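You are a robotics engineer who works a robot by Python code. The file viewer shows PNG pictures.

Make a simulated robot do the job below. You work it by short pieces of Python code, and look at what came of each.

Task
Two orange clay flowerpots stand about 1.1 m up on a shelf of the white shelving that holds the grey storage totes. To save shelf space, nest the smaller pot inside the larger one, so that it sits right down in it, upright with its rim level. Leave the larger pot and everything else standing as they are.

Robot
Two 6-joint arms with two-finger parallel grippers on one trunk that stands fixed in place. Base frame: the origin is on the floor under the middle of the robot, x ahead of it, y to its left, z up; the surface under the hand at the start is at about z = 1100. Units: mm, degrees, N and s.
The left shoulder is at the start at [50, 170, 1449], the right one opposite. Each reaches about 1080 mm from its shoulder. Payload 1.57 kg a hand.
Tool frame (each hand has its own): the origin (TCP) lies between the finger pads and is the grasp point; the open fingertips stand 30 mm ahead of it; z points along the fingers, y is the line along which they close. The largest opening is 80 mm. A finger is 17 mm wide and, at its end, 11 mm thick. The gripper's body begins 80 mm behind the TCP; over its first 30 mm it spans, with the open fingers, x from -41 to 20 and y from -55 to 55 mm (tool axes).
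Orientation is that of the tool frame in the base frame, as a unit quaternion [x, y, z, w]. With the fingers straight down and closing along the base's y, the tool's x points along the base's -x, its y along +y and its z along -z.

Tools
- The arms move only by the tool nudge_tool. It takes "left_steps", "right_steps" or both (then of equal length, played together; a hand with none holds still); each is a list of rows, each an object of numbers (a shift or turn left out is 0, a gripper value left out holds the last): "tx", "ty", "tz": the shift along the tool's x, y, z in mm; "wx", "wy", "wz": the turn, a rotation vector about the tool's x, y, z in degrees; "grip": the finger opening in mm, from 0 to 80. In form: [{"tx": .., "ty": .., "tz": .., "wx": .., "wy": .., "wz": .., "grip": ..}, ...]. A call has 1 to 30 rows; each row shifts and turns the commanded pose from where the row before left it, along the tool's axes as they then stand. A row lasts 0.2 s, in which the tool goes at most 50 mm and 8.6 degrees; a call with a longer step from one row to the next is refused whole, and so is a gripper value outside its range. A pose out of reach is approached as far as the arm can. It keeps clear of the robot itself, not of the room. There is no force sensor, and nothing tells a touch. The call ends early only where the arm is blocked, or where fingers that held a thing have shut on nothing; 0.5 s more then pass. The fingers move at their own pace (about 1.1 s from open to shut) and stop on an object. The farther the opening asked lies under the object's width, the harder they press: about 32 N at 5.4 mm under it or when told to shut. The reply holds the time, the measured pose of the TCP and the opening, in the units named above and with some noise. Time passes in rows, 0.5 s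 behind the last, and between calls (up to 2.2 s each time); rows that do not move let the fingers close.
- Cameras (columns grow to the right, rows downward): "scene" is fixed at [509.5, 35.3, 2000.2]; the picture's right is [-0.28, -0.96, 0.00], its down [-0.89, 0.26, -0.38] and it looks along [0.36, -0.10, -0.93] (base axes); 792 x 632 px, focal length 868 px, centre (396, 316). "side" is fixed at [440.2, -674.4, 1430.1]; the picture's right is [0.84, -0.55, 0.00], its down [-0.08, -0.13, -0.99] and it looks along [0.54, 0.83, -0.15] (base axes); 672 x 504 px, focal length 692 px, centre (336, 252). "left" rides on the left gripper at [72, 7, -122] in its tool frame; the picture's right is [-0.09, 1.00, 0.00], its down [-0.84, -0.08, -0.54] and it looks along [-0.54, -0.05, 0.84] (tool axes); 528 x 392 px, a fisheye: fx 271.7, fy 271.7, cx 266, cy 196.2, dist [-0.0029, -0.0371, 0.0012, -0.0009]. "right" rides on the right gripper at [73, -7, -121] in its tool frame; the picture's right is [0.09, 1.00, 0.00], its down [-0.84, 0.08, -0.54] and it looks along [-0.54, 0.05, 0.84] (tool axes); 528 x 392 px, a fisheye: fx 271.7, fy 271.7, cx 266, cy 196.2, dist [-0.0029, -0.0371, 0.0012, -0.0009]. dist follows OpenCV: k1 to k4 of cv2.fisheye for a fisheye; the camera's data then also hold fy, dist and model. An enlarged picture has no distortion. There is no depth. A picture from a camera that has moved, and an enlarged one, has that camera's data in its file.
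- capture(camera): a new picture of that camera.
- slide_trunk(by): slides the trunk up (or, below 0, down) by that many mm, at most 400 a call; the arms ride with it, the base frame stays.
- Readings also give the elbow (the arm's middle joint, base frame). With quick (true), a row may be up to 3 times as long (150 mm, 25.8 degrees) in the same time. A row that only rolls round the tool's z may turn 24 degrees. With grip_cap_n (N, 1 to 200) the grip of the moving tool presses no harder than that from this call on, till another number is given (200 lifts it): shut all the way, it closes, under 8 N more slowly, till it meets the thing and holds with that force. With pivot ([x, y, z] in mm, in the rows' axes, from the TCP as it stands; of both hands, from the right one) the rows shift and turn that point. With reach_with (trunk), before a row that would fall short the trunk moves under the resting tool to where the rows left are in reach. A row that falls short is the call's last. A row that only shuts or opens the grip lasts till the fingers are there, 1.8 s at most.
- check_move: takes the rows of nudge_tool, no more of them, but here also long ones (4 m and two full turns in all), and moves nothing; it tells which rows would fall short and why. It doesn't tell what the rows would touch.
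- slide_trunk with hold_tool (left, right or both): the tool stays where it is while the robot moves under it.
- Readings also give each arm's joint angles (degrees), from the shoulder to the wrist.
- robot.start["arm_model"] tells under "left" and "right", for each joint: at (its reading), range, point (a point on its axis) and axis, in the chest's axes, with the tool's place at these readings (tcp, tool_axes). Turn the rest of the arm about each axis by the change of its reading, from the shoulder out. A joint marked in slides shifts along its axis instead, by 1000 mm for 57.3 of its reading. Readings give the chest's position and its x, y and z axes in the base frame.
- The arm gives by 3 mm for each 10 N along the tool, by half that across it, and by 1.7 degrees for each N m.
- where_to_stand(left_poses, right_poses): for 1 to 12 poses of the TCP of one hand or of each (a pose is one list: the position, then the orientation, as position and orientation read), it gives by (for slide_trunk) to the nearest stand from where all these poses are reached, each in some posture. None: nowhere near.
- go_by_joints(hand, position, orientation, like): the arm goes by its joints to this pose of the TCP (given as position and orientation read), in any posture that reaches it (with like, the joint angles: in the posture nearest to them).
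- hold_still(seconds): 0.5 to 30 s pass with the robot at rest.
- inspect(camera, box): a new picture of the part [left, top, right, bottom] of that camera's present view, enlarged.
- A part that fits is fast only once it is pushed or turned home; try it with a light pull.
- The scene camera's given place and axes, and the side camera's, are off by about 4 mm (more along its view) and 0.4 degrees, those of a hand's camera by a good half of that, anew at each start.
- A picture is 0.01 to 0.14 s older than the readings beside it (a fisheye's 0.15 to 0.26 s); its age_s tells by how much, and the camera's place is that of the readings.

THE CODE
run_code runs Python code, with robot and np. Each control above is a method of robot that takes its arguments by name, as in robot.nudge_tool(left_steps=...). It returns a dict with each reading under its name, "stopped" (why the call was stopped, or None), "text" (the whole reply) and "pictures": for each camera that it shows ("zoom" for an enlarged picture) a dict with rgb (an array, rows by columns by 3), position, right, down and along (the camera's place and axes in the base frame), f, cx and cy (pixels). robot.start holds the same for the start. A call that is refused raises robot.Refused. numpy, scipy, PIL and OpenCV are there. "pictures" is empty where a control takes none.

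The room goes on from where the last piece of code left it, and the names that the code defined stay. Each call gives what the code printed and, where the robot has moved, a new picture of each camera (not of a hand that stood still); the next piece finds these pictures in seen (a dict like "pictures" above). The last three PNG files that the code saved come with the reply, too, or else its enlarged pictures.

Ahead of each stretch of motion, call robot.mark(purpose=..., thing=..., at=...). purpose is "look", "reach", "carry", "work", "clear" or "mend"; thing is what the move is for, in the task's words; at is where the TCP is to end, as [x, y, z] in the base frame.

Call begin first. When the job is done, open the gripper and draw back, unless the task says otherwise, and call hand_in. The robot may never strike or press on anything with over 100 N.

Request:
begin()

```text
The code runs in /workdir/runs/start0.
clock: 0.0
left_position: [793.9, 170.6, 1228.2]
left_orientation: [0.0, 1.0, 0.001, 0.0]
left_grip_width: 79.9
left_joint angles: [0.0, 0.0, 8.5, 11.1, 0.0, -90.0, 0.0]
left_elbow: [692.9, 168.9, 1451.4]
right_position: [793.8, -170.0, 1226.6]
right_orientation: [0.0, 1.0, -0.001, -0.002]
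right_grip_width: 79.9
right_joint angles: [0.0, 0.0, 8.5, 11.1, 0.0, -90.0, 0.0]
right_elbow: [695.8, -169.9, 1447.7]
trunk travel left (down, up): [-954.0, 16.0]
chest position: [1.0, -0.1, 1448.7]
chest axes: [[1.0, 0.0, -0.0009], [0.0, 1.0, 0.0], [0.0009, 0.0, 1.0]]
at 0 s; pictures: scene, right, left, side
```

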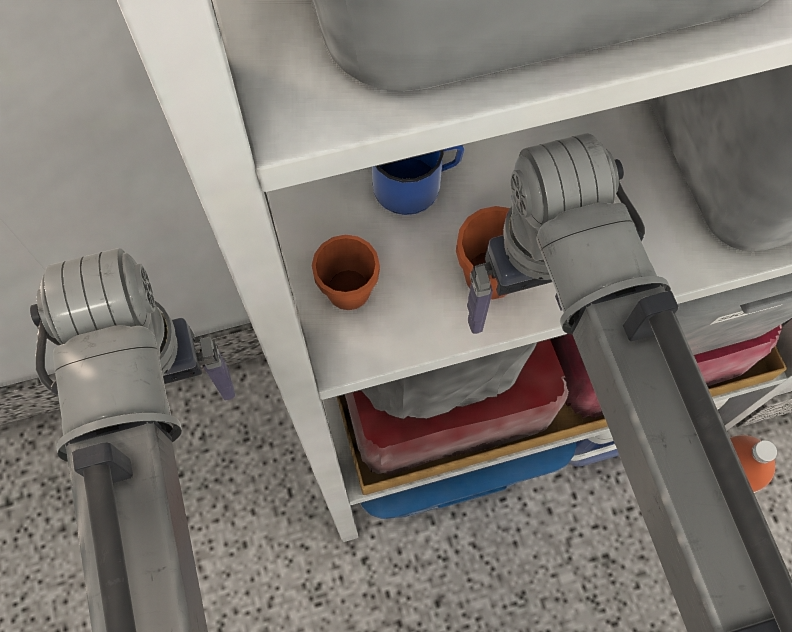

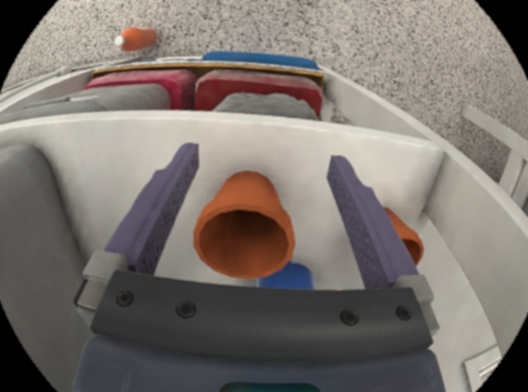

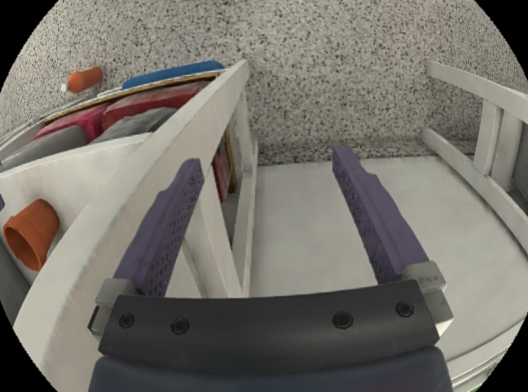

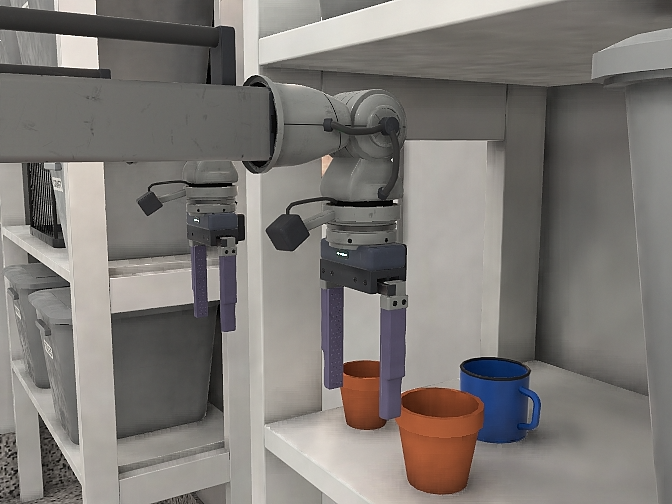

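```python
import json
print(robot.start.keys())
print(robot.start['arm_model'])
for k,v in robot.start['pictures'].items():
    print(k,{a:b for a,b in v.items() if a!='rgb'})
from PIL import Image
Z={}
Z['sc']=robot.inspect(camera='scene',box=[290,130,550,340])
Z['sd']=robot.inspect(camera='side',box=[320,330,550,504])
Z['r']=robot.inspect(camera='right',box=[170,140,330,300])
for k,v in Z.items():
    p=v['pictures']['zoom']; print(k,p['rgb'].shape,{a:b for a,b in p.items() if a!='rgb'})
    Image.fromarray(p['rgb']).save(k+'.png')
```

```text
dict_keys(['stopped', 'text', 'clock', 'left_position', 'left_orientation', 'left_grip_width', 'left_joint angles', 'left_elbow', 'right_position', 'right_orientation', 'right_grip_width', 'right_joint angles', 'right_elbow', 'trunk travel left (down, up)', 'chest position', 'chest axes', 'pictures', 'arm_model'])
{'left': {'at': [0.01, 0.0, 8.5, 11.12, 0.02, -89.98, -0.02], 'range': [[-107.0, 107.0], [0.0, 0.0], [0.0, 14.0], [0.0, 14.0], [-164.0, 164.0], [-115.0, 115.0], [-172.0, 172.0]], 'point': [[48.8, 170.0, -109.3], [48.7, 170.0, 0.7], [477.0, 170.0, 1.1], [691.2, 170.1, 1.3], [691.2, 170.1, 1.3], [791.2, 170.1, 1.4], [791.3, 170.1, -63.6]], 'axis': [[-0.0009, 0.0, 1.0], [0.0, 0.0, 0.0], [1.0, 0.0001, 0.0009], [1.0, 0.0001, 0.0009], [-1.0, -0.0001, -0.0009], [0.0001, -1.0, 0.0004], [-0.0013, 0.0004, 1.0]], 'slides': [False, False, True, True, False, False, False], 'tcp': [791.4, 170.0, -218.6], 'tool_axes': [[-1.0, 0.0002, -0.0013], [0.0002, 1.0, -0.0004], [0.0013, -0.0004, -1.0]]}, 'right': {'at': [0.0, 0.0, 8.52, 11.11, 0.0, -90.0, 0.0], 'range': [[-107.0, 107.0], [0.0, 0.0], [0.0, 14.0], [0.0, 14.0], [-164.0, 164.0], [-115.0, 115.0], [-172.0, 172.0]], 'point': [[48.8, -170.0, -109.3], [48.7, -170.0, 0.7], [477.3, -170.0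, 1.1], [691.2, -170.0, 1.3], [691.2, -170.0, 1.3], [791.2, -170.0, 1.4], [791.3, -170.0, -63.6]], 'axis': [[0.0009, 0.0, -1.0], [0.0, 0.0, 0.0], [1.0, 0.0, 0.0009], [1.0, 0.0, 0.0009], [1.0, 0.0, 0.0009], [0.0, -1.0, 0.0001], [0.0009, -0.0001, -1.0]], 'slides': [False, False, True, True, False, False, False], 'tcp': [791.4, -170.0, -218.6], 'tool_axes': [[-1.0, 0.0, -0.0009], [0.0, 1.0, -0.0001], [0.0009, -0.0001, -1.0]]}}
scene {'position': array([ 509.5,   35.3, 2000.2]), 'right': array([-0.2771, -0.9608,  0.    ]), 'down': array([-0.8898,  0.2567, -0.3773]), 'along': array([ 0.3625, -0.1046, -0.9261]), 'f': 868.2, 'cx': 396.0, 'cy': 316.0, 'age_s': 0.084}
right {'position': array([ 721.5, -178.7, 1350. ]), 'right': array([-9.210e-02,  9.958e-01, -5.000e-04]), 'down': array([0.8373, 0.0777, 0.5412]), 'along': array([ 0.5389,  0.0494, -0.8409]), 'f': 271.7, 'cx': 266.0, 'cy': 196.2, 'fy': 271.7, 'dist': array([-0.0029, -0.0371,  0.0012, -0.0009]), 'model': 'fisheye', 'age_s': 0.22}
left {'position': array([ 721.6,  176.9, 1349.8]), 'right': array([0.0927, 0.9957, 0.0015]), 'down': array([ 0.8371, -0.0788,  0.5415]), 'along': array([ 0.5392, -0.0489, -0.8408]), 'f': 271.7, 'cx': 266.0, 'cy': 196.2, 'fy': 271.7, 'dist': array([-0.0029, -0.0371,  0.0012, -0.0009]), 'model': 'fisheye', 'age_s': 0.184}
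side {'position': array([ 440.2, -674.4, 1430.1]), 'right': array([ 0.8372, -0.5469,  0.    ]), 'down': array([-0.0845, -0.1293, -0.988 ]), 'along': array([ 0.5404,  0.8271, -0.1544]), 'f': 692.4, 'cx': 336.0, 'cy': 252.0, 'age_s': 0.076}
sc (632, 792, 3) {'position': array([ 509.5,   35.3, 2000.2]), 'right': array([-0.2771, -0.9608,  0.    ]), 'down': array([-0.8898,  0.2567, -0.3773]), 'along': array([ 0.3625, -0.1046, -0.9261]), 'f': 2612.9, 'cx': 323.8, 'cy': 559.8, 'age_s': 0.084}
sd (504, 672, 3) {'position': array([ 440.2, -674.4, 1430.1]), 'right': array([ 0.8372, -0.5469,  0.    ]), 'down': array([-0.0845, -0.1293, -0.988 ]), 'along': array([ 0.5404,  0.8271, -0.1544]), 'f': 2005.5, 'cx': 49.2, 'cy': -225.9, 'age_s': 0.076}
r (528, 528, 3) {'position': array([ 721.5, -178.7, 1350. ]), 'right': array([-9.210e-02,  9.958e-01, -5.000e-04]), 'down': array([0.8373, 0.0777, 0.5412]), 'along': array([ 0.5389,  0.0494, -0.8409]), 'f': 819.4, 'cx': 320.1, 'cy': 180.7, 'age_s': 0.22}
at 0 s; pictures: sc.png, sd.png, r.png
```

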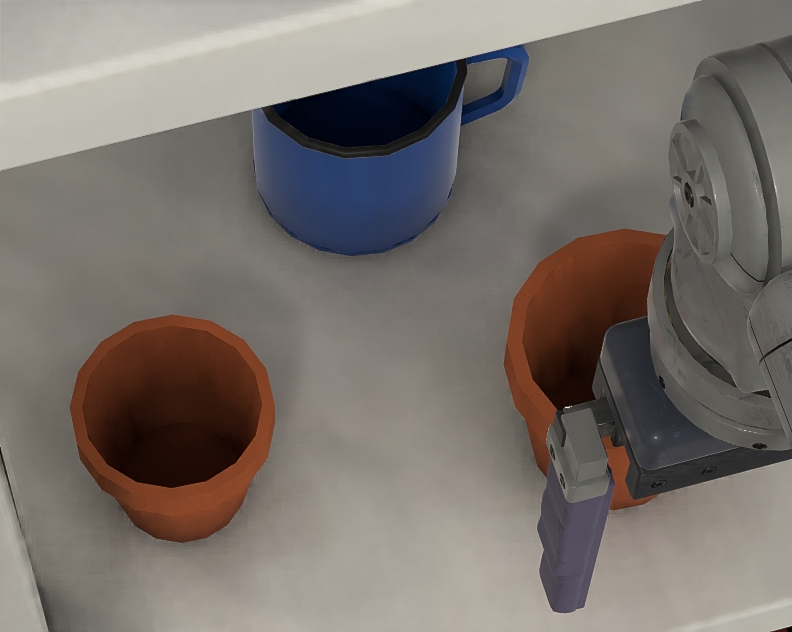

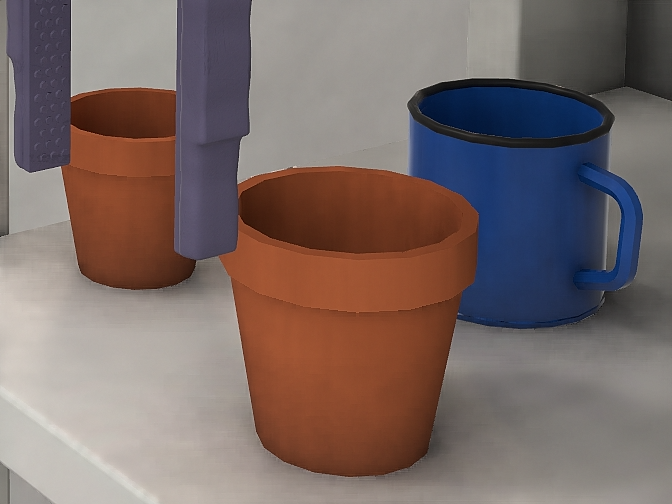

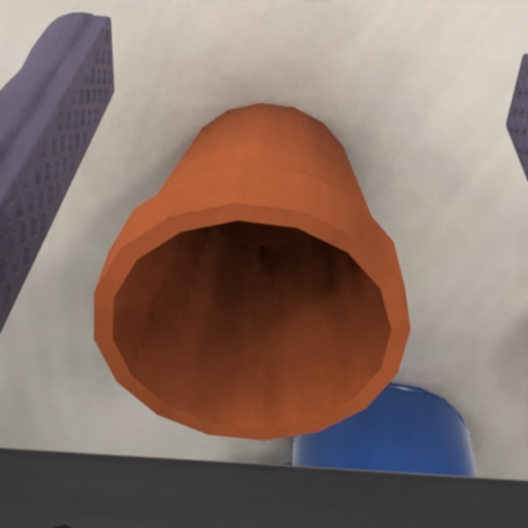

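```python
Z['sc2']=robot.inspect(camera='scene',box=[290,220,410,320])
Z['sd2']=robot.inspect(camera='side',box=[315,345,430,440])
Z['l']=robot.inspect(camera='left',box=[0,185,95,280])
for k in ['sc2','sd2','l']:
    p=Z[k]['pictures']['zoom']; print(k,p['rgb'].shape,{a:b for a,b in p.items() if a!='rgb'})
    Image.fromarray(p['rgb']).save(k+'.png')
```

```text
sc2 (632, 792, 3) {'position': array([ 509.5,   35.3, 2000.2]), 'right': array([-0.2771, -0.9608,  0.    ]), 'down': array([-0.8898,  0.2567, -0.3773]), 'along': array([ 0.3625, -0.1046, -0.9261]), 'f': 5487.0, 'cx': 686.7, 'cy': 606.7, 'age_s': 0.084}
sd2 (504, 672, 3) {'position': array([ 440.2, -674.4, 1430.1]), 'right': array([ 0.8372, -0.5469,  0.    ]), 'down': array([-0.0845, -0.1293, -0.988 ]), 'along': array([ 0.5404,  0.8271, -0.1544]), 'f': 3673.2, 'cx': 142.4, 'cy': -493.4, 'age_s': 0.076}
l (528, 528, 3) {'position': array([ 721.6,  176.9, 1349.8]), 'right': array([0.0927, 0.9957, 0.0015]), 'down': array([ 0.8371, -0.0788,  0.5415]), 'along': array([ 0.5392, -0.0489, -0.8408]), 'f': 491.1, 'cx': 889.0, 'cy': 140.7, 'age_s': 0.184}
at 0 s; pictures: sc2.png, sd2.png, l.png
```

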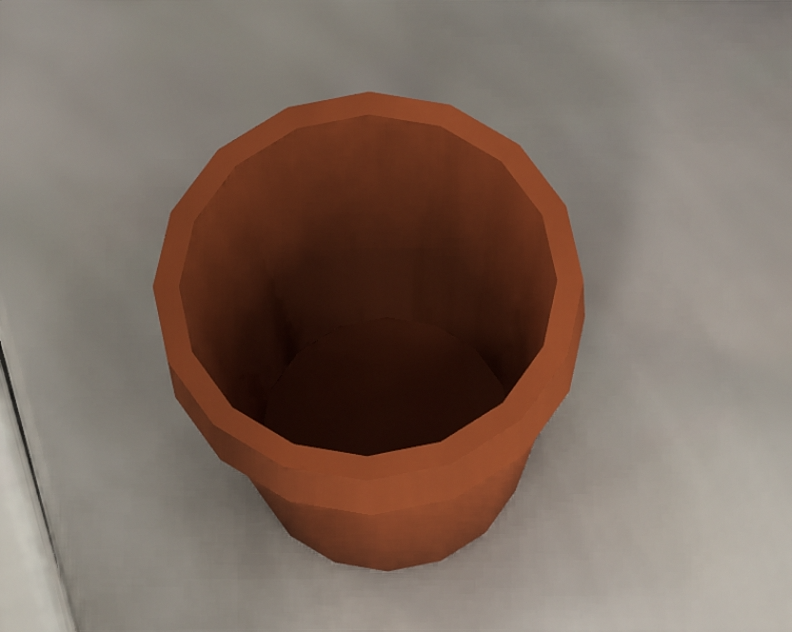

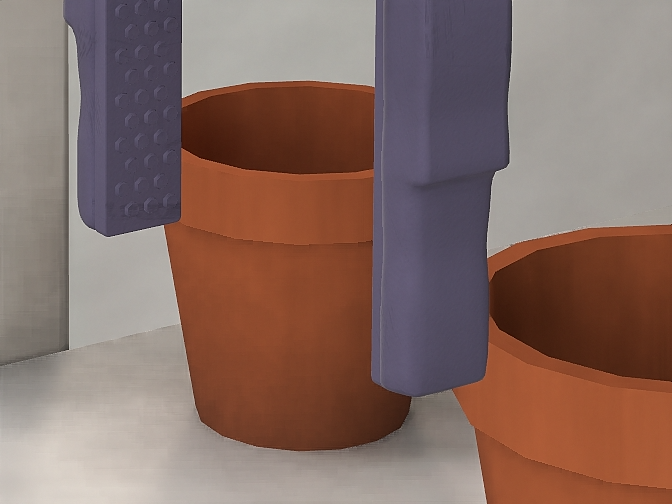

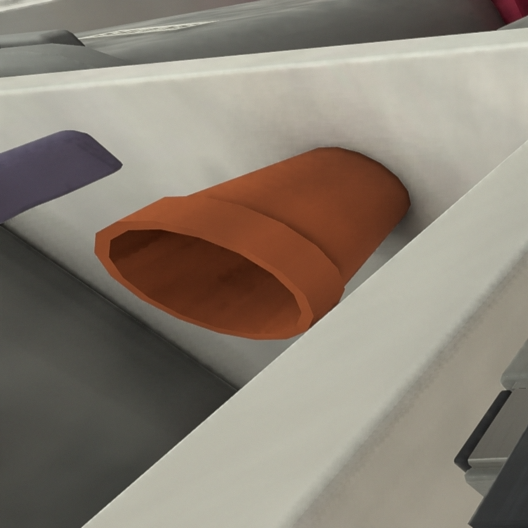

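```python
from scipy.optimize import least_squares
from scipy.spatial.transform import Rotation as R
P={k:v['pictures']['zoom'] for k,v in Z.items()}
S=robot.start['pictures']
def ray(p,u,v):
    d=np.array(p['right'])*(u-p['cx'])/p['f']+np.array(p['down'])*(v-p['cy'])/p['f']+np.array(p['along'])
    return np.array(p['position']),d/np.linalg.norm(d)
def onz(p,u,v,z):
    o,d=ray(p,u,v); return o+d*(z-o[2])/d[2]
def proj(p,X):
    d=np.atleast_2d(X)-p['position']
    z=d@p['along']; return np.c_[d@p['right']/z*p['f']+p['cx'],d@p['down']/z*p['f']+p['cy']]
def tri(*obs):
    A=np.zeros((3,3));b=np.zeros(3)
    for p,u,v in obs:
        o,d=ray(p,u,v);M=np.eye(3)-np.outer(d,d);A+=M;b+=M@o
    X=np.linalg.solve(A,b)
    return X,[np.linalg.norm(np.cross(X-ray(*o)[0],ray(*o)[1])) for o in obs]
th=np.linspace(0,2*np.pi,1441)
def circ(c):
    return np.c_[c[0]+c[3]*np.cos(th),c[1]+c[3]*np.sin(th),np.full_like(th,c[2])]
def cres(c,obs):
    r=[]
    for p,pts in obs:
        uv=proj(p,circ(c)); sc=((np.array(c[:3])-p['position'])@p['along'])/p['f']
        cen=uv.mean(0)
        for q in pts:
            d=np.linalg.norm(uv-q,axis=1);i=d.argmin()
            t=uv[(i+1)%1440]-uv[(i-1)%1440];n=np.array([t[1],-t[0]]);n/=np.linalg.norm(n)
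            if n@(uv[i]-cen)<0:n=-n
            r.append((np.array(q)-uv[i])@n*sc)
    return np.array(r)
def fitc(obs,c0):
    s=least_squares(cres,c0,args=(obs,),diff_step=1e-4);return s.x.round(1),s.fun.round(1)
sm_out=[(P['sc2'],[(370,92),(451,105),(519,146),(567,208),(584,284),(153,286),(170,212),(218,150),(288,107),(366,480),(450,465),(283,467)]),
        (P['sd2'],[(183,97),(245,84),(306,81),(360,86),(200,167),(246,176),(306,181),(365,179)])]
print('small rim outer',fitc(sm_out,[870,-30,1170,35]))
sm_in=[(P['sc2'],[(369,115),(441,126),(501,162),(542,216),(557,281),(544,347),(503,404),(441,442),(366,456),(293,443),(231,405),(192,349),(179,284),(195,218),(237,164),(298,128)]),
        (P['sd2'],[(200,99),(250,88),(306,86),(355,90),(205,160),(250,170),(306,174),(360,171)])]
print('small rim inner',fitc(sm_in,[870,-30,1170,35]))
sm_b=[(P['sc2'],[(291,535),(335,562),(388,571),(440,560),(484,532),(514,492)]),(P['sd2'],[(200,419),(222,436),(262,447),(316,451),(368,445),(400,428)])]
print('small base',fitc(sm_b,[870,-30,1100,25]))
lg_out=[(P['sc'],[(504,358),(513,300),(537,262),(577,238),(625,229),(660,234)]),
 (P['sd'],[(240,184),(295,168),(335,166),(388,171),(432,182),(465,198),(479,215),(455,245),(412,256),(357,259),(302,255),(258,241)]),
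 (P['r'],[(94,331),(98,286),(125,243),(176,215),(239,204),(306,212),(364,241),(399,282),(410,328),(398,370),(363,407),(317,431),(263,440),(207,433),(156,412),(115,377)])]
print('large rim outer',fitc(lg_out,[860,-180,1185,45]))
lg_in=[(P['sc'],[(522,345),(528,303),(549,270),(584,249),(626,241),(660,247)]),
 (P['sd'],[(262,183),(296,174),(337,171),(385,176),(425,186),(453,200),(463,217),(442,241),(404,251),(356,253),(307,248),(267,236)]),
 (P['r'],[(113,331),(116,290),(140,255),(185,230),(240,221),(298,229),(349,252),(382,289),(392,328),(381,366),(352,398),(311,419),(262,426),(212,421),(167,401),(131,370)])]
print('large rim inner',fitc(lg_in,[860,-180,1185,45]))
lg_b=[(P['sd'],[(262,443),(281,461),(318,473),(366,476),(408,468),(428,451)]),(P['r'],[(202,129),(228,110),(261,103),(295,108),(324,124),(343,148)]),(P['sc'],[(620,508),(650,500)])]
print('large base',fitc(lg_b,[860,-180,1100,30]))
mug=[(P['sc'],[(262,112),(272,135),(303,150),(345,157),(392,153),(431,135),(458,102),(466,70)]),(P['sd'],[(408,103),(420,90),(480,78),(545,84),(600,101),(615,118),(590,140),(545,148),(490,145),(440,132)])]
print('mug',fitc(mug,[960,-100,1185,45]))
for n,uv in dict(shelfFL=(321,396),shelfFR=(560,331),shelfFR2=(790,270)).items(): print(n,onz(S['scene'],*uv,1100))
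print('shelf corner',tri((S['scene'],320,392),(S['side'],266,426)))
print('upper shelf corner top',tri((S['scene'],257,168),(S['side'],259,39)))
print('upper shelf corner bot',tri((S['scene'],263,192),(S['side'],259,66)))
```

```text
small rim outer (array([ 909.3,  -23.9, 1162. ,   36.3]), array([-0. ,  0.1, -0.1,  0.1,  0.2,  0. ,  0.2,  0. ,  0.1, -0. ,  0.2,
        0.2, -0.2, -0.3, -0.3, -0.6, -0.3, -0.5, -0.4, -0.2]))
small rim inner (array([ 909.2,  -24. , 1162.2,   31.9]), array([-0. ,  0.1, -0.1, -0.1, -0. ,  0.2,  0.2,  0.1, -0. , -0.1, -0. ,
       -0.1,  0.1,  0.2,  0.2,  0.1, -0.1, -0.1, -0.3, -0.4, -0.1, -0.2,
       -0.3, -0.3]))
small base (array([-588.9,  -57.8, 1133.2, 1463.1]), array([ 3. ,  0.1, -1.7, -2. , -0.9,  1.4,  0. ,  0. ,  0. ,  0. ,  0. ,
        0. ]))
large rim outer (array([ 883.3, -183.4, 1177.9,   43.9]), array([ 0.2, -1.7, -1.2, -1.2, -0.6, -0.5, -1. , -0.7, -0.8, -0.9, -1. ,
       -0.9, -0.6, -0.1, -0.1,  0.1,  0.9,  0.5,  0.6, -0. ,  0.1, -0.7,
       -0.9, -0.4,  0.1,  0.5,  1. ,  1.2,  1.2,  1.6,  1.7,  1.4,  1.2,
        1. ]))
large rim inner (array([ 883.3, -183.6, 1177.9,   38.6]), array([-1.4, -1.6, -0.9, -0.8, -0.2, -0.3, -1. , -0.8, -0.6, -0.9, -0.8,
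       -0.6, -0.7,  0.1,  0.2,  0.2,  0.4,  0.4,  0.4,  0.3,  0. , -0.6,
       -0.9, -0.8,  0.2,  0.9,  1.4,  1.5,  1.4,  1.5,  1.1,  1.2,  0.6,
        0.6]))
large base (array([ 882.9, -183.4, 1095.8,   29.6]), array([-0.1,  0.4,  0. , -0.2,  0.2,  0.1, -0.5, -0.6, -0.7, -0.6, -0.3,
        0.1,  0.7,  1.6]))
mug (array([1022.2, -124.4, 1170.6,   41.2]), array([-1.3,  1.7,  0.1, -1.2, -0.8,  0.1,  0.3,  0.2, -0.1,  0.5,  0.9,
        0.4,  0.2, -0.8,  0. ,  0.9,  0.9,  0.3]))
shelfFL [ 794.72526144   37.22323455 1100.        ]
shelfFR [ 794.03663431 -236.56614225 1100.        ]
shelfFR2 [ 791.54150984 -515.30929457 1100.        ]
shelf corner (array([ 802.70258152,   36.82869203, 1092.97349052]), [np.float64(1.0566862144860572), np.float64(1.0566862144861389)])
upper shelf corner top (array([ 804.11238437,   38.32349635, 1545.15011853]), [np.float64(0.30087112998202387), np.float64(0.3008711299820327)])
upper shelf corner bot (array([ 804.10687304,   38.84579533, 1516.21621261]), [np.float64(0.5861999752535254), np.float64(0.5861999752536285)])
at 0 s; pictures: none, as the robot has not moved
```

```python
def zoom(name,cam,box):
    p=robot.inspect(camera=cam,box=box)['pictures']['zoom'];P[name]=p
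    Image.fromarray(p['rgb']).save(name+'.png');return p
zoom('w','side',[190,0,430,180])
zoom('f','side',[280,270,450,430])
zoom('ws','scene',[450,110,720,350])
```

```text
at 0 s; pictures: w.png, f.png, ws.png
```

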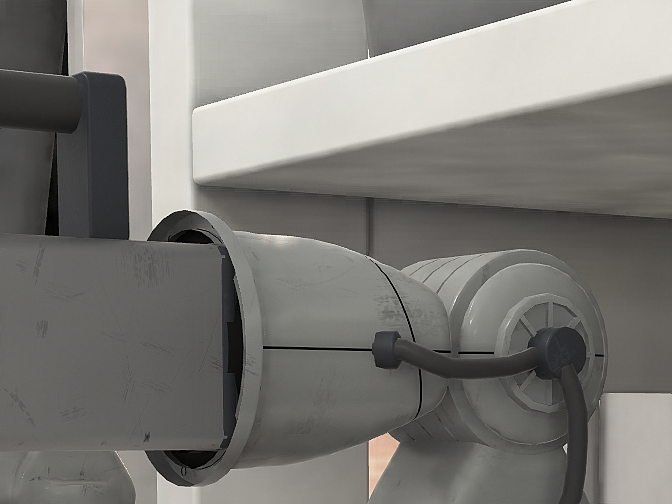

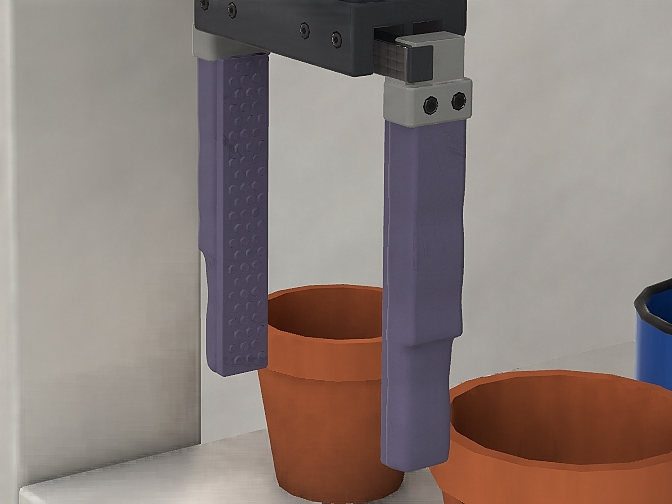

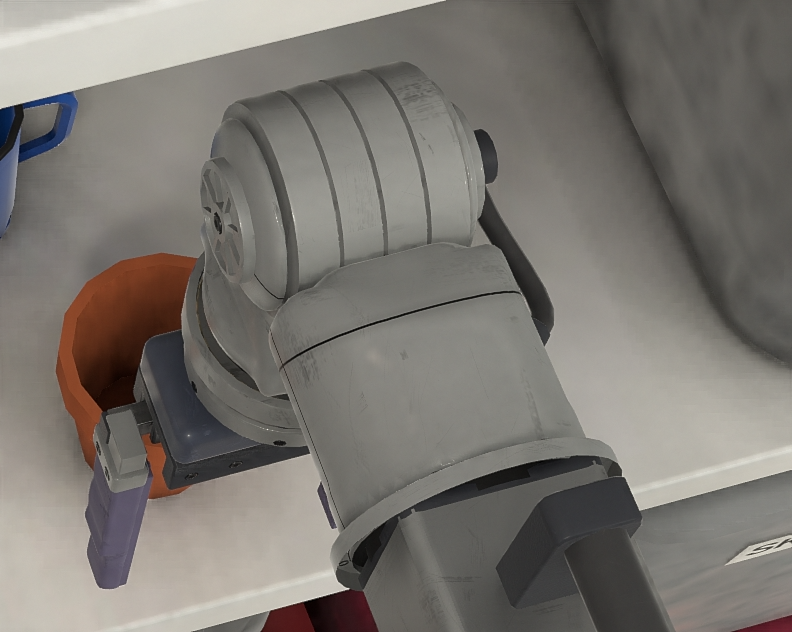

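```python
def onax(p,u,v,ax,val):
    o,d=ray(p,u,v); return (o+d*(val-o[ax])/d[ax]).round(1)
w=P['w'];f=P['f']
print('wrist top',onax(w,515,249,1,-195))
print('hub',onax(w,566,352,1,-217))
print('ring top',onax(w,190,210,1,-185),'ring bot',onax(w,190,487,1,-185))
print('support top',onax(w,124,77,1,-185),onax(w,88,73,1,-185))
print('support scene',onax(P['ws'],625,478,2,1530),onax(P['ws'],540,503,2,1530))
print('hubs',onax(P['ws'],218,221,2,1448),onax(P['ws'],495,155,2,1448))
print('ring sides',onax(P['ws'],332,565,2,1448),onax(P['ws'],618,460,2,1470))
print('shelf underside edge',[onax(w,u,v,0,803) for u,v in[(195,184),(430,134),(670,84)]])
print('side beam',[onax(w,u,v,1,38) for u,v in[(605,392),(670,392),(370,198),(670,217)]])
# fingers: -x face at x=793.8-8.5
for n,uv in dict(tip_in=(382,462),tip_out=(404,471),out_b_step=(404,348),step=(414,344),in_step=(383,340),out_mid=(415,280),out_mid2=(415,230),out_up=(417,190),out_top=(416,128),in_top=(385,122)).items():
    print('near',n,onax(f,*uv,0,785.3))
for n,uv in dict(tip_in=(224,376),tip_out=(208,366),o2=(206,345),o3=(208,290),out_b_step=(205,255),step=(198,248),in_step=(222,250),o4=(199,170),o5=(197,120),out_top=(198,60),in_top=(223,60)).items():
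    print('far',n,onax(f,*uv,0,785.3))
print(onax(f,224,376,1,-130),onax(f,267,368,1,-130),onax(f,223,60,1,-130),onax(f,269,57,1,-130))
print('tip tri',tri((f,224,376),(P['sc'],578,610)))
```

```text
wrist top [ 791.3 -195.  1475.5]
hub [ 794.  -217.  1444.7]
ring top [ 688.4 -185.  1482.2] ring bot [ 686.9 -185.  1406.8]
support top [ 669.5 -185.  1515.7] [ 659.2 -185.  1515.8]
support scene [ 663.3 -179.  1530. ] [ 662.9 -158.3 1530. ]
hubs [ 793.4 -138.7 1448. ] [ 791.9 -220.2 1448. ]
ring sides [ 688.4 -133.6 1448. ] [ 688.1 -206.6 1470. ]
shelf underside edge [array([ 803. ,   36.2, 1516. ]), array([ 803. , -131.8, 1516.6]), array([ 803. , -250.5, 1516.7])]
side beam [array([1014.3,   38. , 1435. ]), array([1053.7,   38. , 1435.1]), array([ 886.1,   38. , 1515.3]), array([1051.5,   38. , 1515.9])]
near tip_in [ 785.3 -215.5 1195.6]
near tip_out [ 785.3 -225.5 1196.4]
near out_b_step [ 785.3 -224.9 1231.2]
near step [ 785.3 -229.2 1233.6]
near in_step [ 785.3 -215.4 1230.7]
near out_mid [ 785.3 -229.3 1251.4]
near out_mid2 [ 785.3 -229.1 1265.1]
near out_up [ 785.3 -229.7 1276.2]
near out_top [ 785.3 -228.9 1292.9]
near in_top [ 785.3 -215.3 1291.8]
far tip_in [ 785.3 -134.6 1195.6]
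far tip_out [ 785.3 -125.4 1196. ]
far o2 [ 785.3 -124.3 1202.5]
far o3 [ 785.3 -125.5 1220.5]
far out_b_step [ 785.3 -123.8 1231.3]
far step [ 785.3 -119.8 1232.5]
far in_step [ 785.3 -133.6 1235.3]
far o4 [ 785.3 -120.5 1257.5]
far o5 [ 785.3 -119.4 1273.1]
far out_top [ 785.3 -120.1 1292. ]
far in_top [ 785.3 -134.3 1294.5]
[ 788.2 -130.  1193.6] [ 804.2 -130.  1193. ] [ 788.1 -130.  1293.4] [ 804.8 -130.  1292.4]
tip tri (array([ 785.64301127, -132.02605916, 1194.23818535]), [np.float64(1.1909060896622015), np.float64(1.19090608966209)])
at 0 s; pictures: none, as the robot has not moved
```

```python
fl=[(P['sc2'],[(385,318),(340,325),(300,355),(432,326),(480,358),(268,400),(504,395)])]
s=least_squares(lambda q:cres([909.2,-24,q[0],q[1]],fl),[1100,22],diff_step=1e-4);print('small floor',s.x,s.fun.round(1))
s=least_squares(lambda q:cres([909.2,-24,q[0],q[1]],sm_b),[1095,24],diff_step=1e-4);print('small base',s.x,s.fun.round(1))
col=[(P['sc2'],[(290,502),(369,514),(450,500),(520,455),(571,390),(175,396),(221,461)]),(P['sd2'],[(200,230),(246,240),(306,245),(365,242)])]
s=least_squares(lambda q:cres([909.2,-24,q[0],q[1]],col),[1150,36],diff_step=1e-4);print('small collar bottom',s.x,s.fun.round(1))
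print('body corner',onax(f,352,76,0,776),onax(P['ws'],172,487,2,1310), onax(P['ws'],135,372,2,1325))
print(robot.check_move(right_steps=[dict(tx=-115,ty=146),dict(tz=20),dict(tz=20),dict(tz=42)])['text'])
print(robot.check_move(right_steps=[dict(tx=-115,ty=146),dict(tz=-14)])['text'])
zoom('rf','right',[150,120,400,260])
zoom('rs','right',[370,190,450,280])
zoom('lf','left',[150,120,400,260])
```

```text
small floor [1101.60882334   21.93841643] [ 0.   0.4 -0.3 -0.1 -0.3  0.2  0.1]
small base [1095.68862588   24.87486339] [-0.   0.1  0.2  0.1 -0.1 -0.1 -0.1  0.1 -0.1 -0.1  0.2 -0.3]
small collar bottom [1148.04519035   36.47773815] [ 0.2 -0.1  0.  -0.4  0.1 -0.1  0.2 -0.  -0.   0.   0. ]
body corner [ 776.  -212.8 1305.1] [ 773.7 -134.7 1310. ] [ 810.4 -132.5 1325. ]
right hand would fall short: row 2, 3, 4 (row 2: joint 2, 3 at its end (1 is at the shoulder); short by 20.0 mm and 0.0 degrees; no clear posture reaches the last pose from here; with reach_with the robot looks for a place from which the rows are in reach)
right hand would fall short: row 2 (row 2: joint 2, 3 at its end (1 is at the shoulder); short by 14.0 mm and 0.0 degrees; no clear posture reaches the last pose from here; with reach_with the robot looks for a place from which the rows are in reach)
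at 0 s; pictures: scene, side, rf.png, rs.png, lf.png
```

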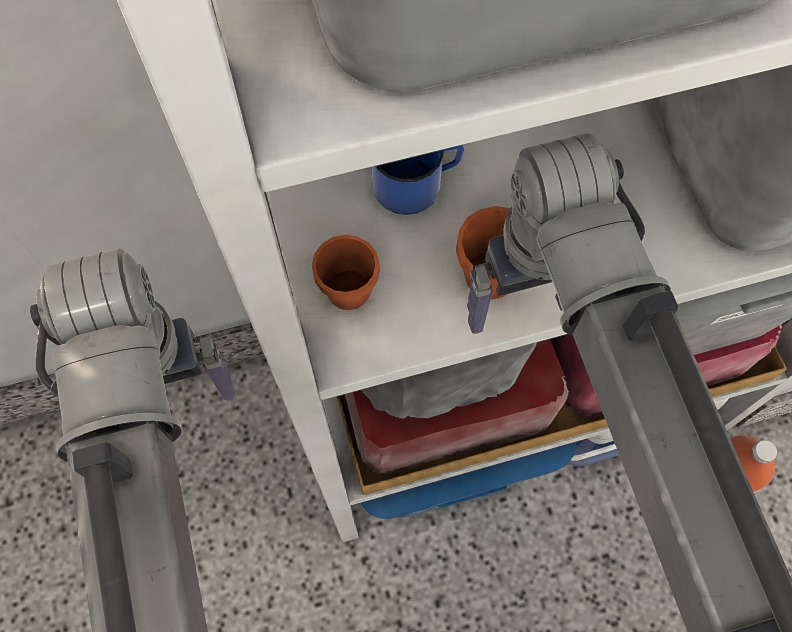

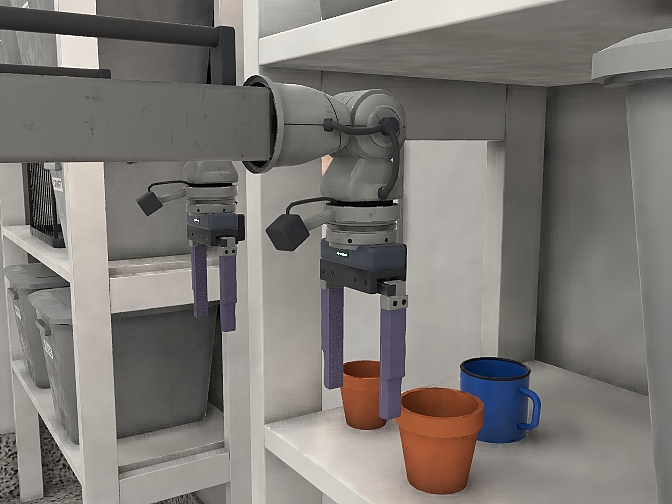

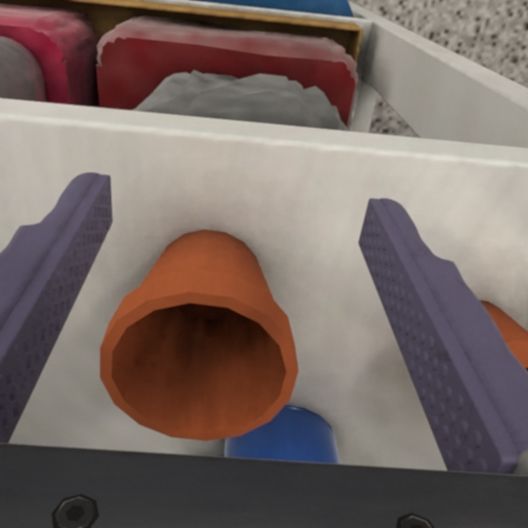

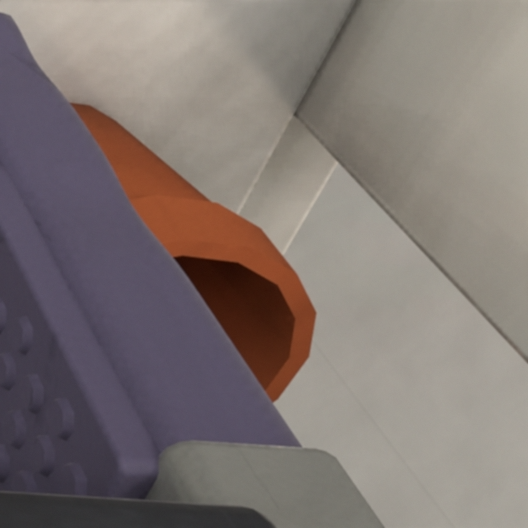

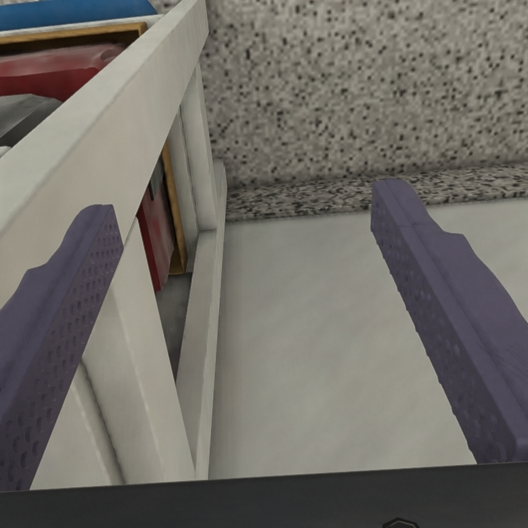

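```python
cam_of={'sc':'scene','sc2':'scene','ws':'scene','sd':'side','sd2':'side','w':'side','f':'side','r':'right','rf':'right','rs':'right','l':'left','lf':'left'}
for k,c in cam_of.items(): P[k]['cam']=c
for c in S: S[c]['cam']=c
cams=['scene','side','right','left']
def corr(p,x):
    i=cams.index(p['cam']);d=x[6*i:6*i+6];Rm=R.from_rotvec(np.radians(d[3:]))
    q=dict(p);q['position']=p['position']+d[:3]
    for a in['right','down','along']:q[a]=Rm.apply(np.array(p[a]))
    return q
def cres2(c,obs,x):
    r=[]
    for p,pts in obs:
        q=corr(p,x)
        for u,v in pts:
            o,d=ray(q,u,v);X=o+d*(c[2]-o[2])/d[2];e=X[:2]-c[:2];n=np.linalg.norm(e);e/=n
            k=abs(d[2])/np.hypot(d[2],d[:2]@e)
            r.append((n-c[3])*k)
    return np.array(r)
sm_out2=sm_out+[(P['rs'],[(232,246),(277,260),(303,285),(316,314),(309,354),(277,400)])]
lg_out2=lg_out+[(P['l'],[(95,236),(117,222),(157,221),(204,234),(251,257),(291,286),(313,312),(305,332),(275,339),(228,335),(176,316),(127,288),(96,258)])]
lg_b2=lg_b+[(P['l'],[(335,147),(365,156),(392,175),(410,198)])]
st=robot.start
def T(side,v,s=st): return np.array(s[side+'_position'])+R.from_quat(s[side+'_orientation']).apply(v)
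pts=[(P['f'],(224,376),T('right',[8.5,40,30])),(P['f'],(267,368),T('right',[-8.5,40,30])),(P['f'],(381,463),T('right',[8.5,-40,30])),
     (P['rf'],(110,175),T('right',[8.5,-40,30])),(P['rf'],(112,221),T('right',[-8.5,-40,30])),(P['rf'],(369,198),T('right',[8.5,40,30])),(P['rf'],(359,243),T('right',[-8.5,40,30])),
     (P['lf'],(112,204),T('left',[8.5,-40,30])),(P['lf'],(122,249),T('left',[-8.5,-40,30])),(P['lf'],(372,181),T('left',[8.5,40,30])),(P['lf'],(370,227),T('left',[-8.5,40,30])),
     (P['sc'],(584,609),T('right',[8.5,40,30]))]
for p,uv,X in pts: print(p['cam'],uv,proj(p,X).round(1))
def res(x):
    sx,sy,lx,ly,z0,hs,hl,rs,rsi,rsb,rl,rli,rlb=x[24:]
    r=[cres2(np.array([sx,sy,z0+hs,rs]),sm_out2,x),cres2(np.array([sx,sy,z0+hs,rsi]),sm_in,x),cres2(np.array([sx,sy,z0,rsb]),sm_b,x),
       cres2(np.array([lx,ly,z0+hl,rl]),lg_out2,x),cres2(np.array([lx,ly,z0+hl,rli]),lg_in,x),cres2(np.array([lx,ly,z0,rlb]),lg_b2,x)]
    r=[a/0.4 for a in r]
    for p,uv,X in pts:
        q=corr(p,x);r.append((proj(q,X)[0]-uv)*((X-q['position'])@q['along'])/q['f']/0.7)
    r.append(x[:24]/np.array([4,4,4,.4,.4,.4]*2+[2,2,2,.25,.25,.25]*2))
    return np.concatenate(r)
s=least_squares(res,np.r_[np.zeros(24),909,-24,883,-183,1096,67,82,36,32,25,44,39,30]);XC=s.x
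print(XC[:24].reshape(4,6).round(2));print(dict(zip('sx,sy,lx,ly,z0,hs,hl,rs,rsi,rsb,rl,rli,rlb'.split(','),XC[24:].round(1))));print(np.sqrt((s.fun**2).mean()))
print(np.sqrt(np.diag(np.linalg.inv(s.jac.T@s.jac)))[24:].round(1))
C=lambda p:corr(p,XC)
print('shelf corner',tri((C(S['scene']),320,392),(C(S['side']),266,426)))
print('upper shelf corner bot',tri((C(S['scene']),263,192),(C(S['side']),259,66)))
print('support',tri((C(P['ws']),625,478),(C(w),124,77)))
print('ring top',onax(C(w),190,210,1,-185))
print('hub',onax(C(P['ws']),218,221,2,1447))
```

```text
side (224, 376) [[215.9 368.7]]
side (267, 368) [[261.8 358.6]]
side (381, 463) [[370.1 451.7]]
right (110, 175) [[123.9 175.9]]
right (112, 221) [[125.5 224. ]]
right (369, 198) [[373.7 197.4]]
right (359, 243) [[362.1 243.3]]
left (112, 204) [[115.2 199.3]]
left (122, 249) [[126.6 245.6]]
left (372, 181) [[367.6 177.4]]
left (370, 227) [[365.5 226. ]]
scene (584, 609) [[574.  606.7]]
[[ 1.62  0.21 -4.59  0.15 -0.08  0.03]
 [-0.67  3.24 -2.22  0.29 -0.19 -0.01]
 [ 1.49  2.8  -2.36 -0.08  0.02  0.1 ]
 [ 0.67  1.12 -4.48 -0.29 -0.08 -0.33]]
{'sx': np.float64(908.5), 'sy': np.float64(-20.8), 'lx': np.float64(882.2), 'ly': np.float64(-180.2), 'z0': np.float64(1098.7), 'hs': np.float64(66.7), 'hl': np.float64(81.1), 'rs': np.float64(36.0), 'rsi': np.float64(31.7), 'rsb': np.float64(24.3), 'rl': np.float64(43.6), 'rli': np.float64(38.4), 'rlb': np.float64(29.6)}
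0.706357662120114
[0.7 0.5 0.4 0.4 0.6 0.4 0.3 0.2 0.1 0.3 0.1 0.1 0.3]
shelf corner (array([ 802.68905429,   39.65269991, 1096.60715398]), [np.float64(0.6139348343389377), np.float64(0.6139348343391344)])
upper shelf corner bot (array([ 802.53036256,   40.36619905, 1518.62613946]), [np.float64(0.48210308571383476), np.float64(0.48210308571363003)])
support (array([ 668.75049894, -181.43909042, 1516.70079643]), [np.float64(0.24078107300431378), np.float64(0.2407810730040394)])
ring top [ 686.1 -185.  1483. ]
hub [ 794.1 -135.7 1447. ]
at 0 s; pictures: none, as the robot has not moved
```

```python
def line(dx,dy,n,grip=None):
    t=np.linspace(0,1,n+1);s=np.diff(3*t**2-2*t**3)
    rows=[dict(tx=float(-dx*k),ty=float(dy*k)) for k in s]
    if grip is not None: rows[0]['grip']=grip
    return rows
robot.mark(purpose='reach',thing='smaller pot',at=[908.5,-21,1144])
r=robot.nudge_tool(right_steps=line(908.5-793.8,-21+170,8,grip=13))
print(r['text'])
zoom('a_r','right',[170,120,370,320])['cam']='right'
zoom('a_s','side',[300,300,460,440])['cam']='side'
```

```text
clock: 2.1
left_position: [794.2, 171.1, 1228.0]
left_orientation: [0.0, 1.0, 0.001, -0.001]
left_grip_width: 79.9
left_joint angles: [0.0, 0.0, 8.5, 11.1, 0.0, -90.0, 0.0]
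left_elbow: [692.4, 168.4, 1446.5]
right_position: [909.8, -19.1, 1227.8]
right_orientation: [0.001, 1.0, -0.001, -0.002]
right_grip_width: 13.4
right_joint angles: [-10.0, 0.0, 13.4, 13.6, 0.0, -90.3, 10.0]
right_elbow: [812.5, -38.5, 1449.1]
right joints allow a turn about the tool's z of: [160.0, -180.0]
trunk travel left (down, up): [-954.0, 16.0]
chest position: [1.2, 0.2, 1448.7]
chest axes: [[1.0, 0.0, -0.0011], [0.0, 1.0, -0.0002], [0.0011, 0.0002, 1.0]]
at 2 s; pictures: scene, right, side, a_r.png, a_s.png
```

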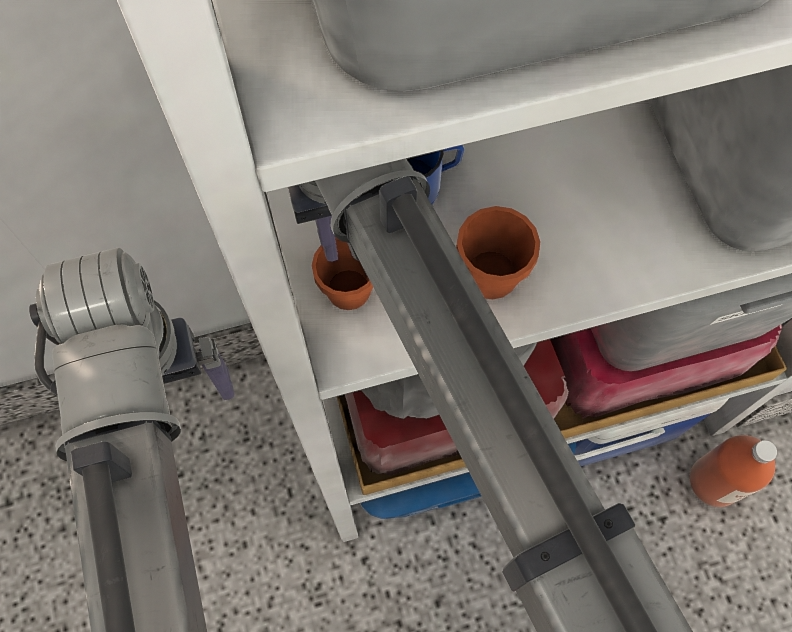

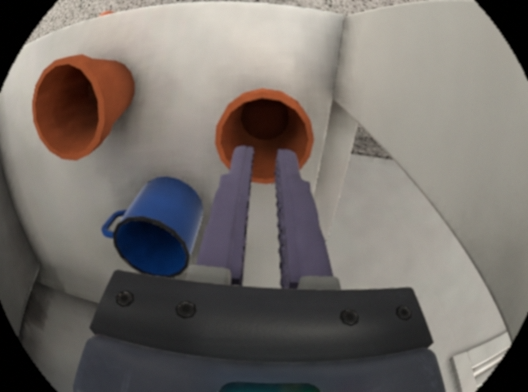

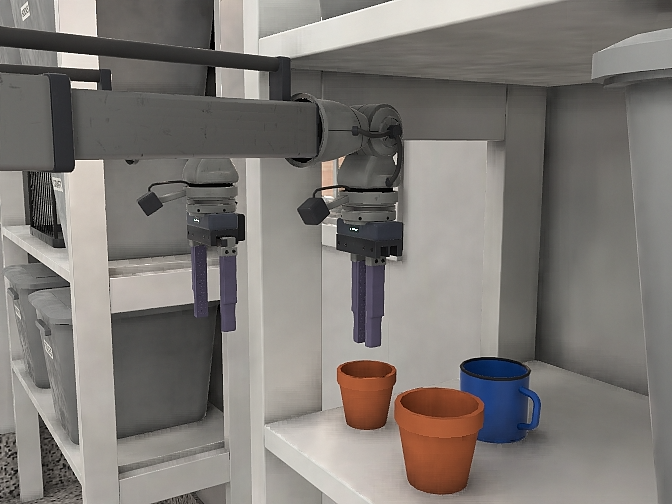

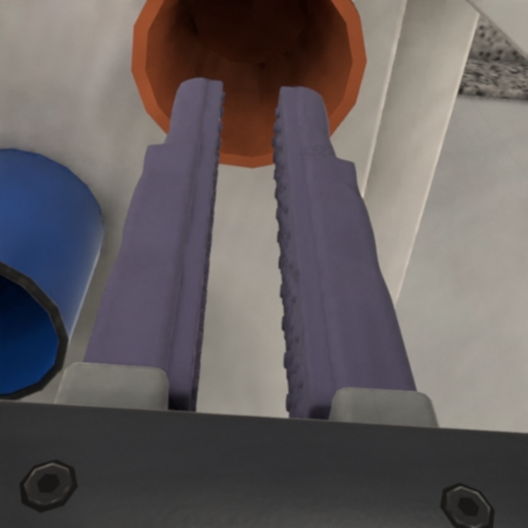

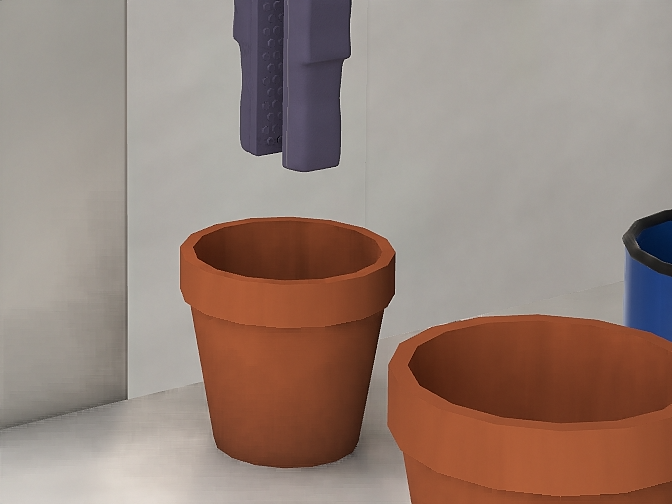

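```python
import cv2
def ov(name,cam,box,circles=(),points=()):
    p=zoom(name,cam,box);p['cam']=cam;q=C(p);im=p['rgb'].copy()
    for c in circles:
        for u,v in proj(q,circ(c)[::20]): cv2.circle(im,(int(round(u)),int(round(v))),1,(0,255,0),-1)
    for X in points:
        u,v=proj(q,X)[0];cv2.circle(im,(int(round(u)),int(round(v))),2,(255,255,0),-1)
    Image.fromarray(im).save(name+'.png');print(name,p['position'],p['along']);return p
cs=[(908.5,-20.8,1165.4,36),(908.5,-20.8,1165.4,31.7),(908.5,-20.8,1104.7,21.8),(882.2,-180.2,1179.8,43.6),(882.2,-180.2,1179.8,38.4),(882.2,-180.2,1106,26.5)]
def tips(s):
    g=s['right_grip_width']/2
    return [T('right',[a*8.5,b*(g+t),30],s) for a in(1,-1) for b in (1,-1) for t in (0,10.5)]
ov('b_r','right',[205,75,325,195],cs,tips(r))
ov('b_c','scene',[300,170,550,330],cs,tips(r))
ov('b_s','side',[310,310,450,440],cs,tips(r))
```

```text
b_r [ 837.4  -26.9 1348.4] [ 0.5343  0.0497 -0.8438]
b_c [ 509.5   35.3 2000.2] [ 0.3625 -0.1046 -0.9261]
b_s [ 440.2 -674.4 1430.1] [ 0.5404  0.8271 -0.1544]
at 2 s; pictures: b_r.png, b_c.png, b_s.png
```

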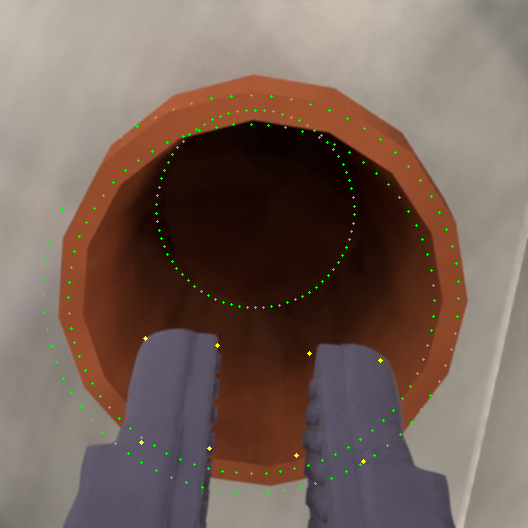

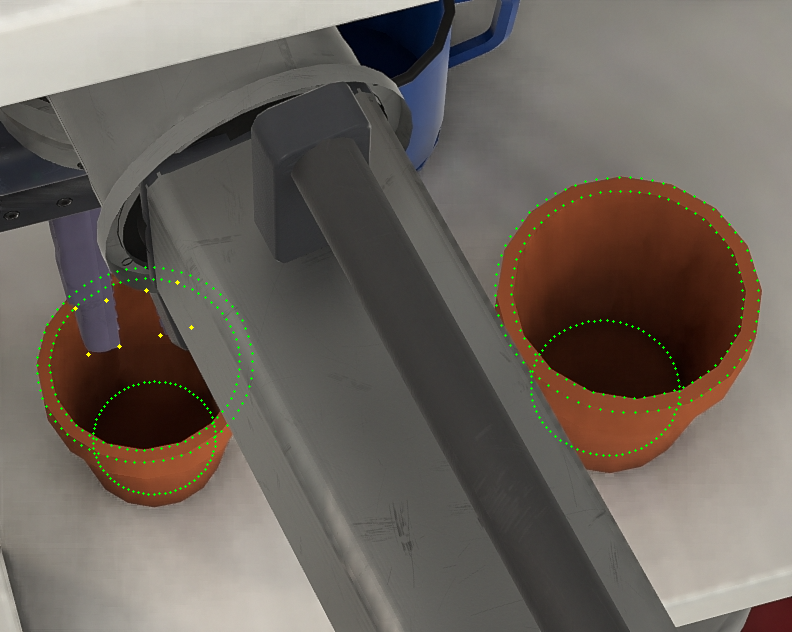

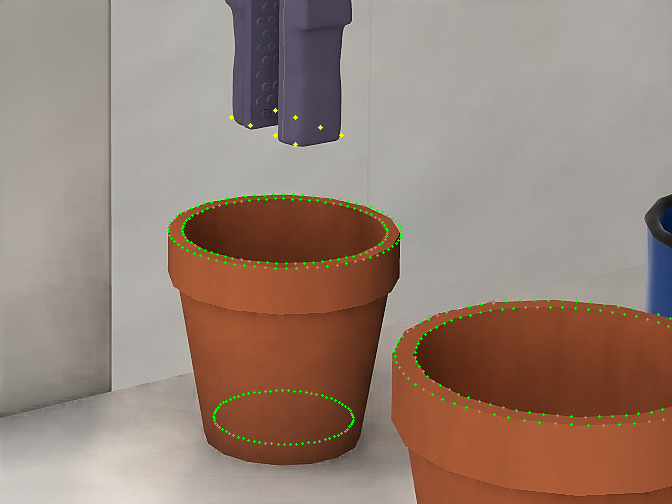

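```python
r=robot.slide_trunk(by=-83)
print(r['text'])
ov('c_r','right',[150,120,380,320],cs[:3],tips(r))
ov('c_s','side',[310,310,450,440],cs,tips(r))
```

```text
clock: 3.7
left_position: [795.0, 169.8, 1144.6]
left_orientation: [0.0, 1.0, 0.0, -0.001]
left_grip_width: 79.9
left_joint angles: [0.0, 0.0, 8.5, 11.1, 0.0, -90.0, 0.0]
left_elbow: [692.2, 170.4, 1364.5]
right_position: [908.8, -20.8, 1145.6]
right_orientation: [0.001, 1.0, -0.001, -0.002]
right_grip_width: 13.4
right_joint angles: [-9.9, 0.0, 13.4, 13.6, 0.0, -90.2, 9.9]
right_elbow: [809.9, -36.8, 1368.3]
trunk travel left (down, up): [-871.0, 99.0]
chest position: [1.5, 0.2, 1365.3]
chest axes: [[1.0, 0.0, -0.0009], [0.0, 1.0, -0.0002], [0.0009, 0.0002, 1.0]]
c_r [ 836.9  -26.8 1266.2] [ 0.536   0.0484 -0.8429]
c_s [ 440.2 -674.4 1430.1] [ 0.5404  0.8271 -0.1544]
at 4 s; pictures: scene, right, left, side, c_r.png, c_s.png
```

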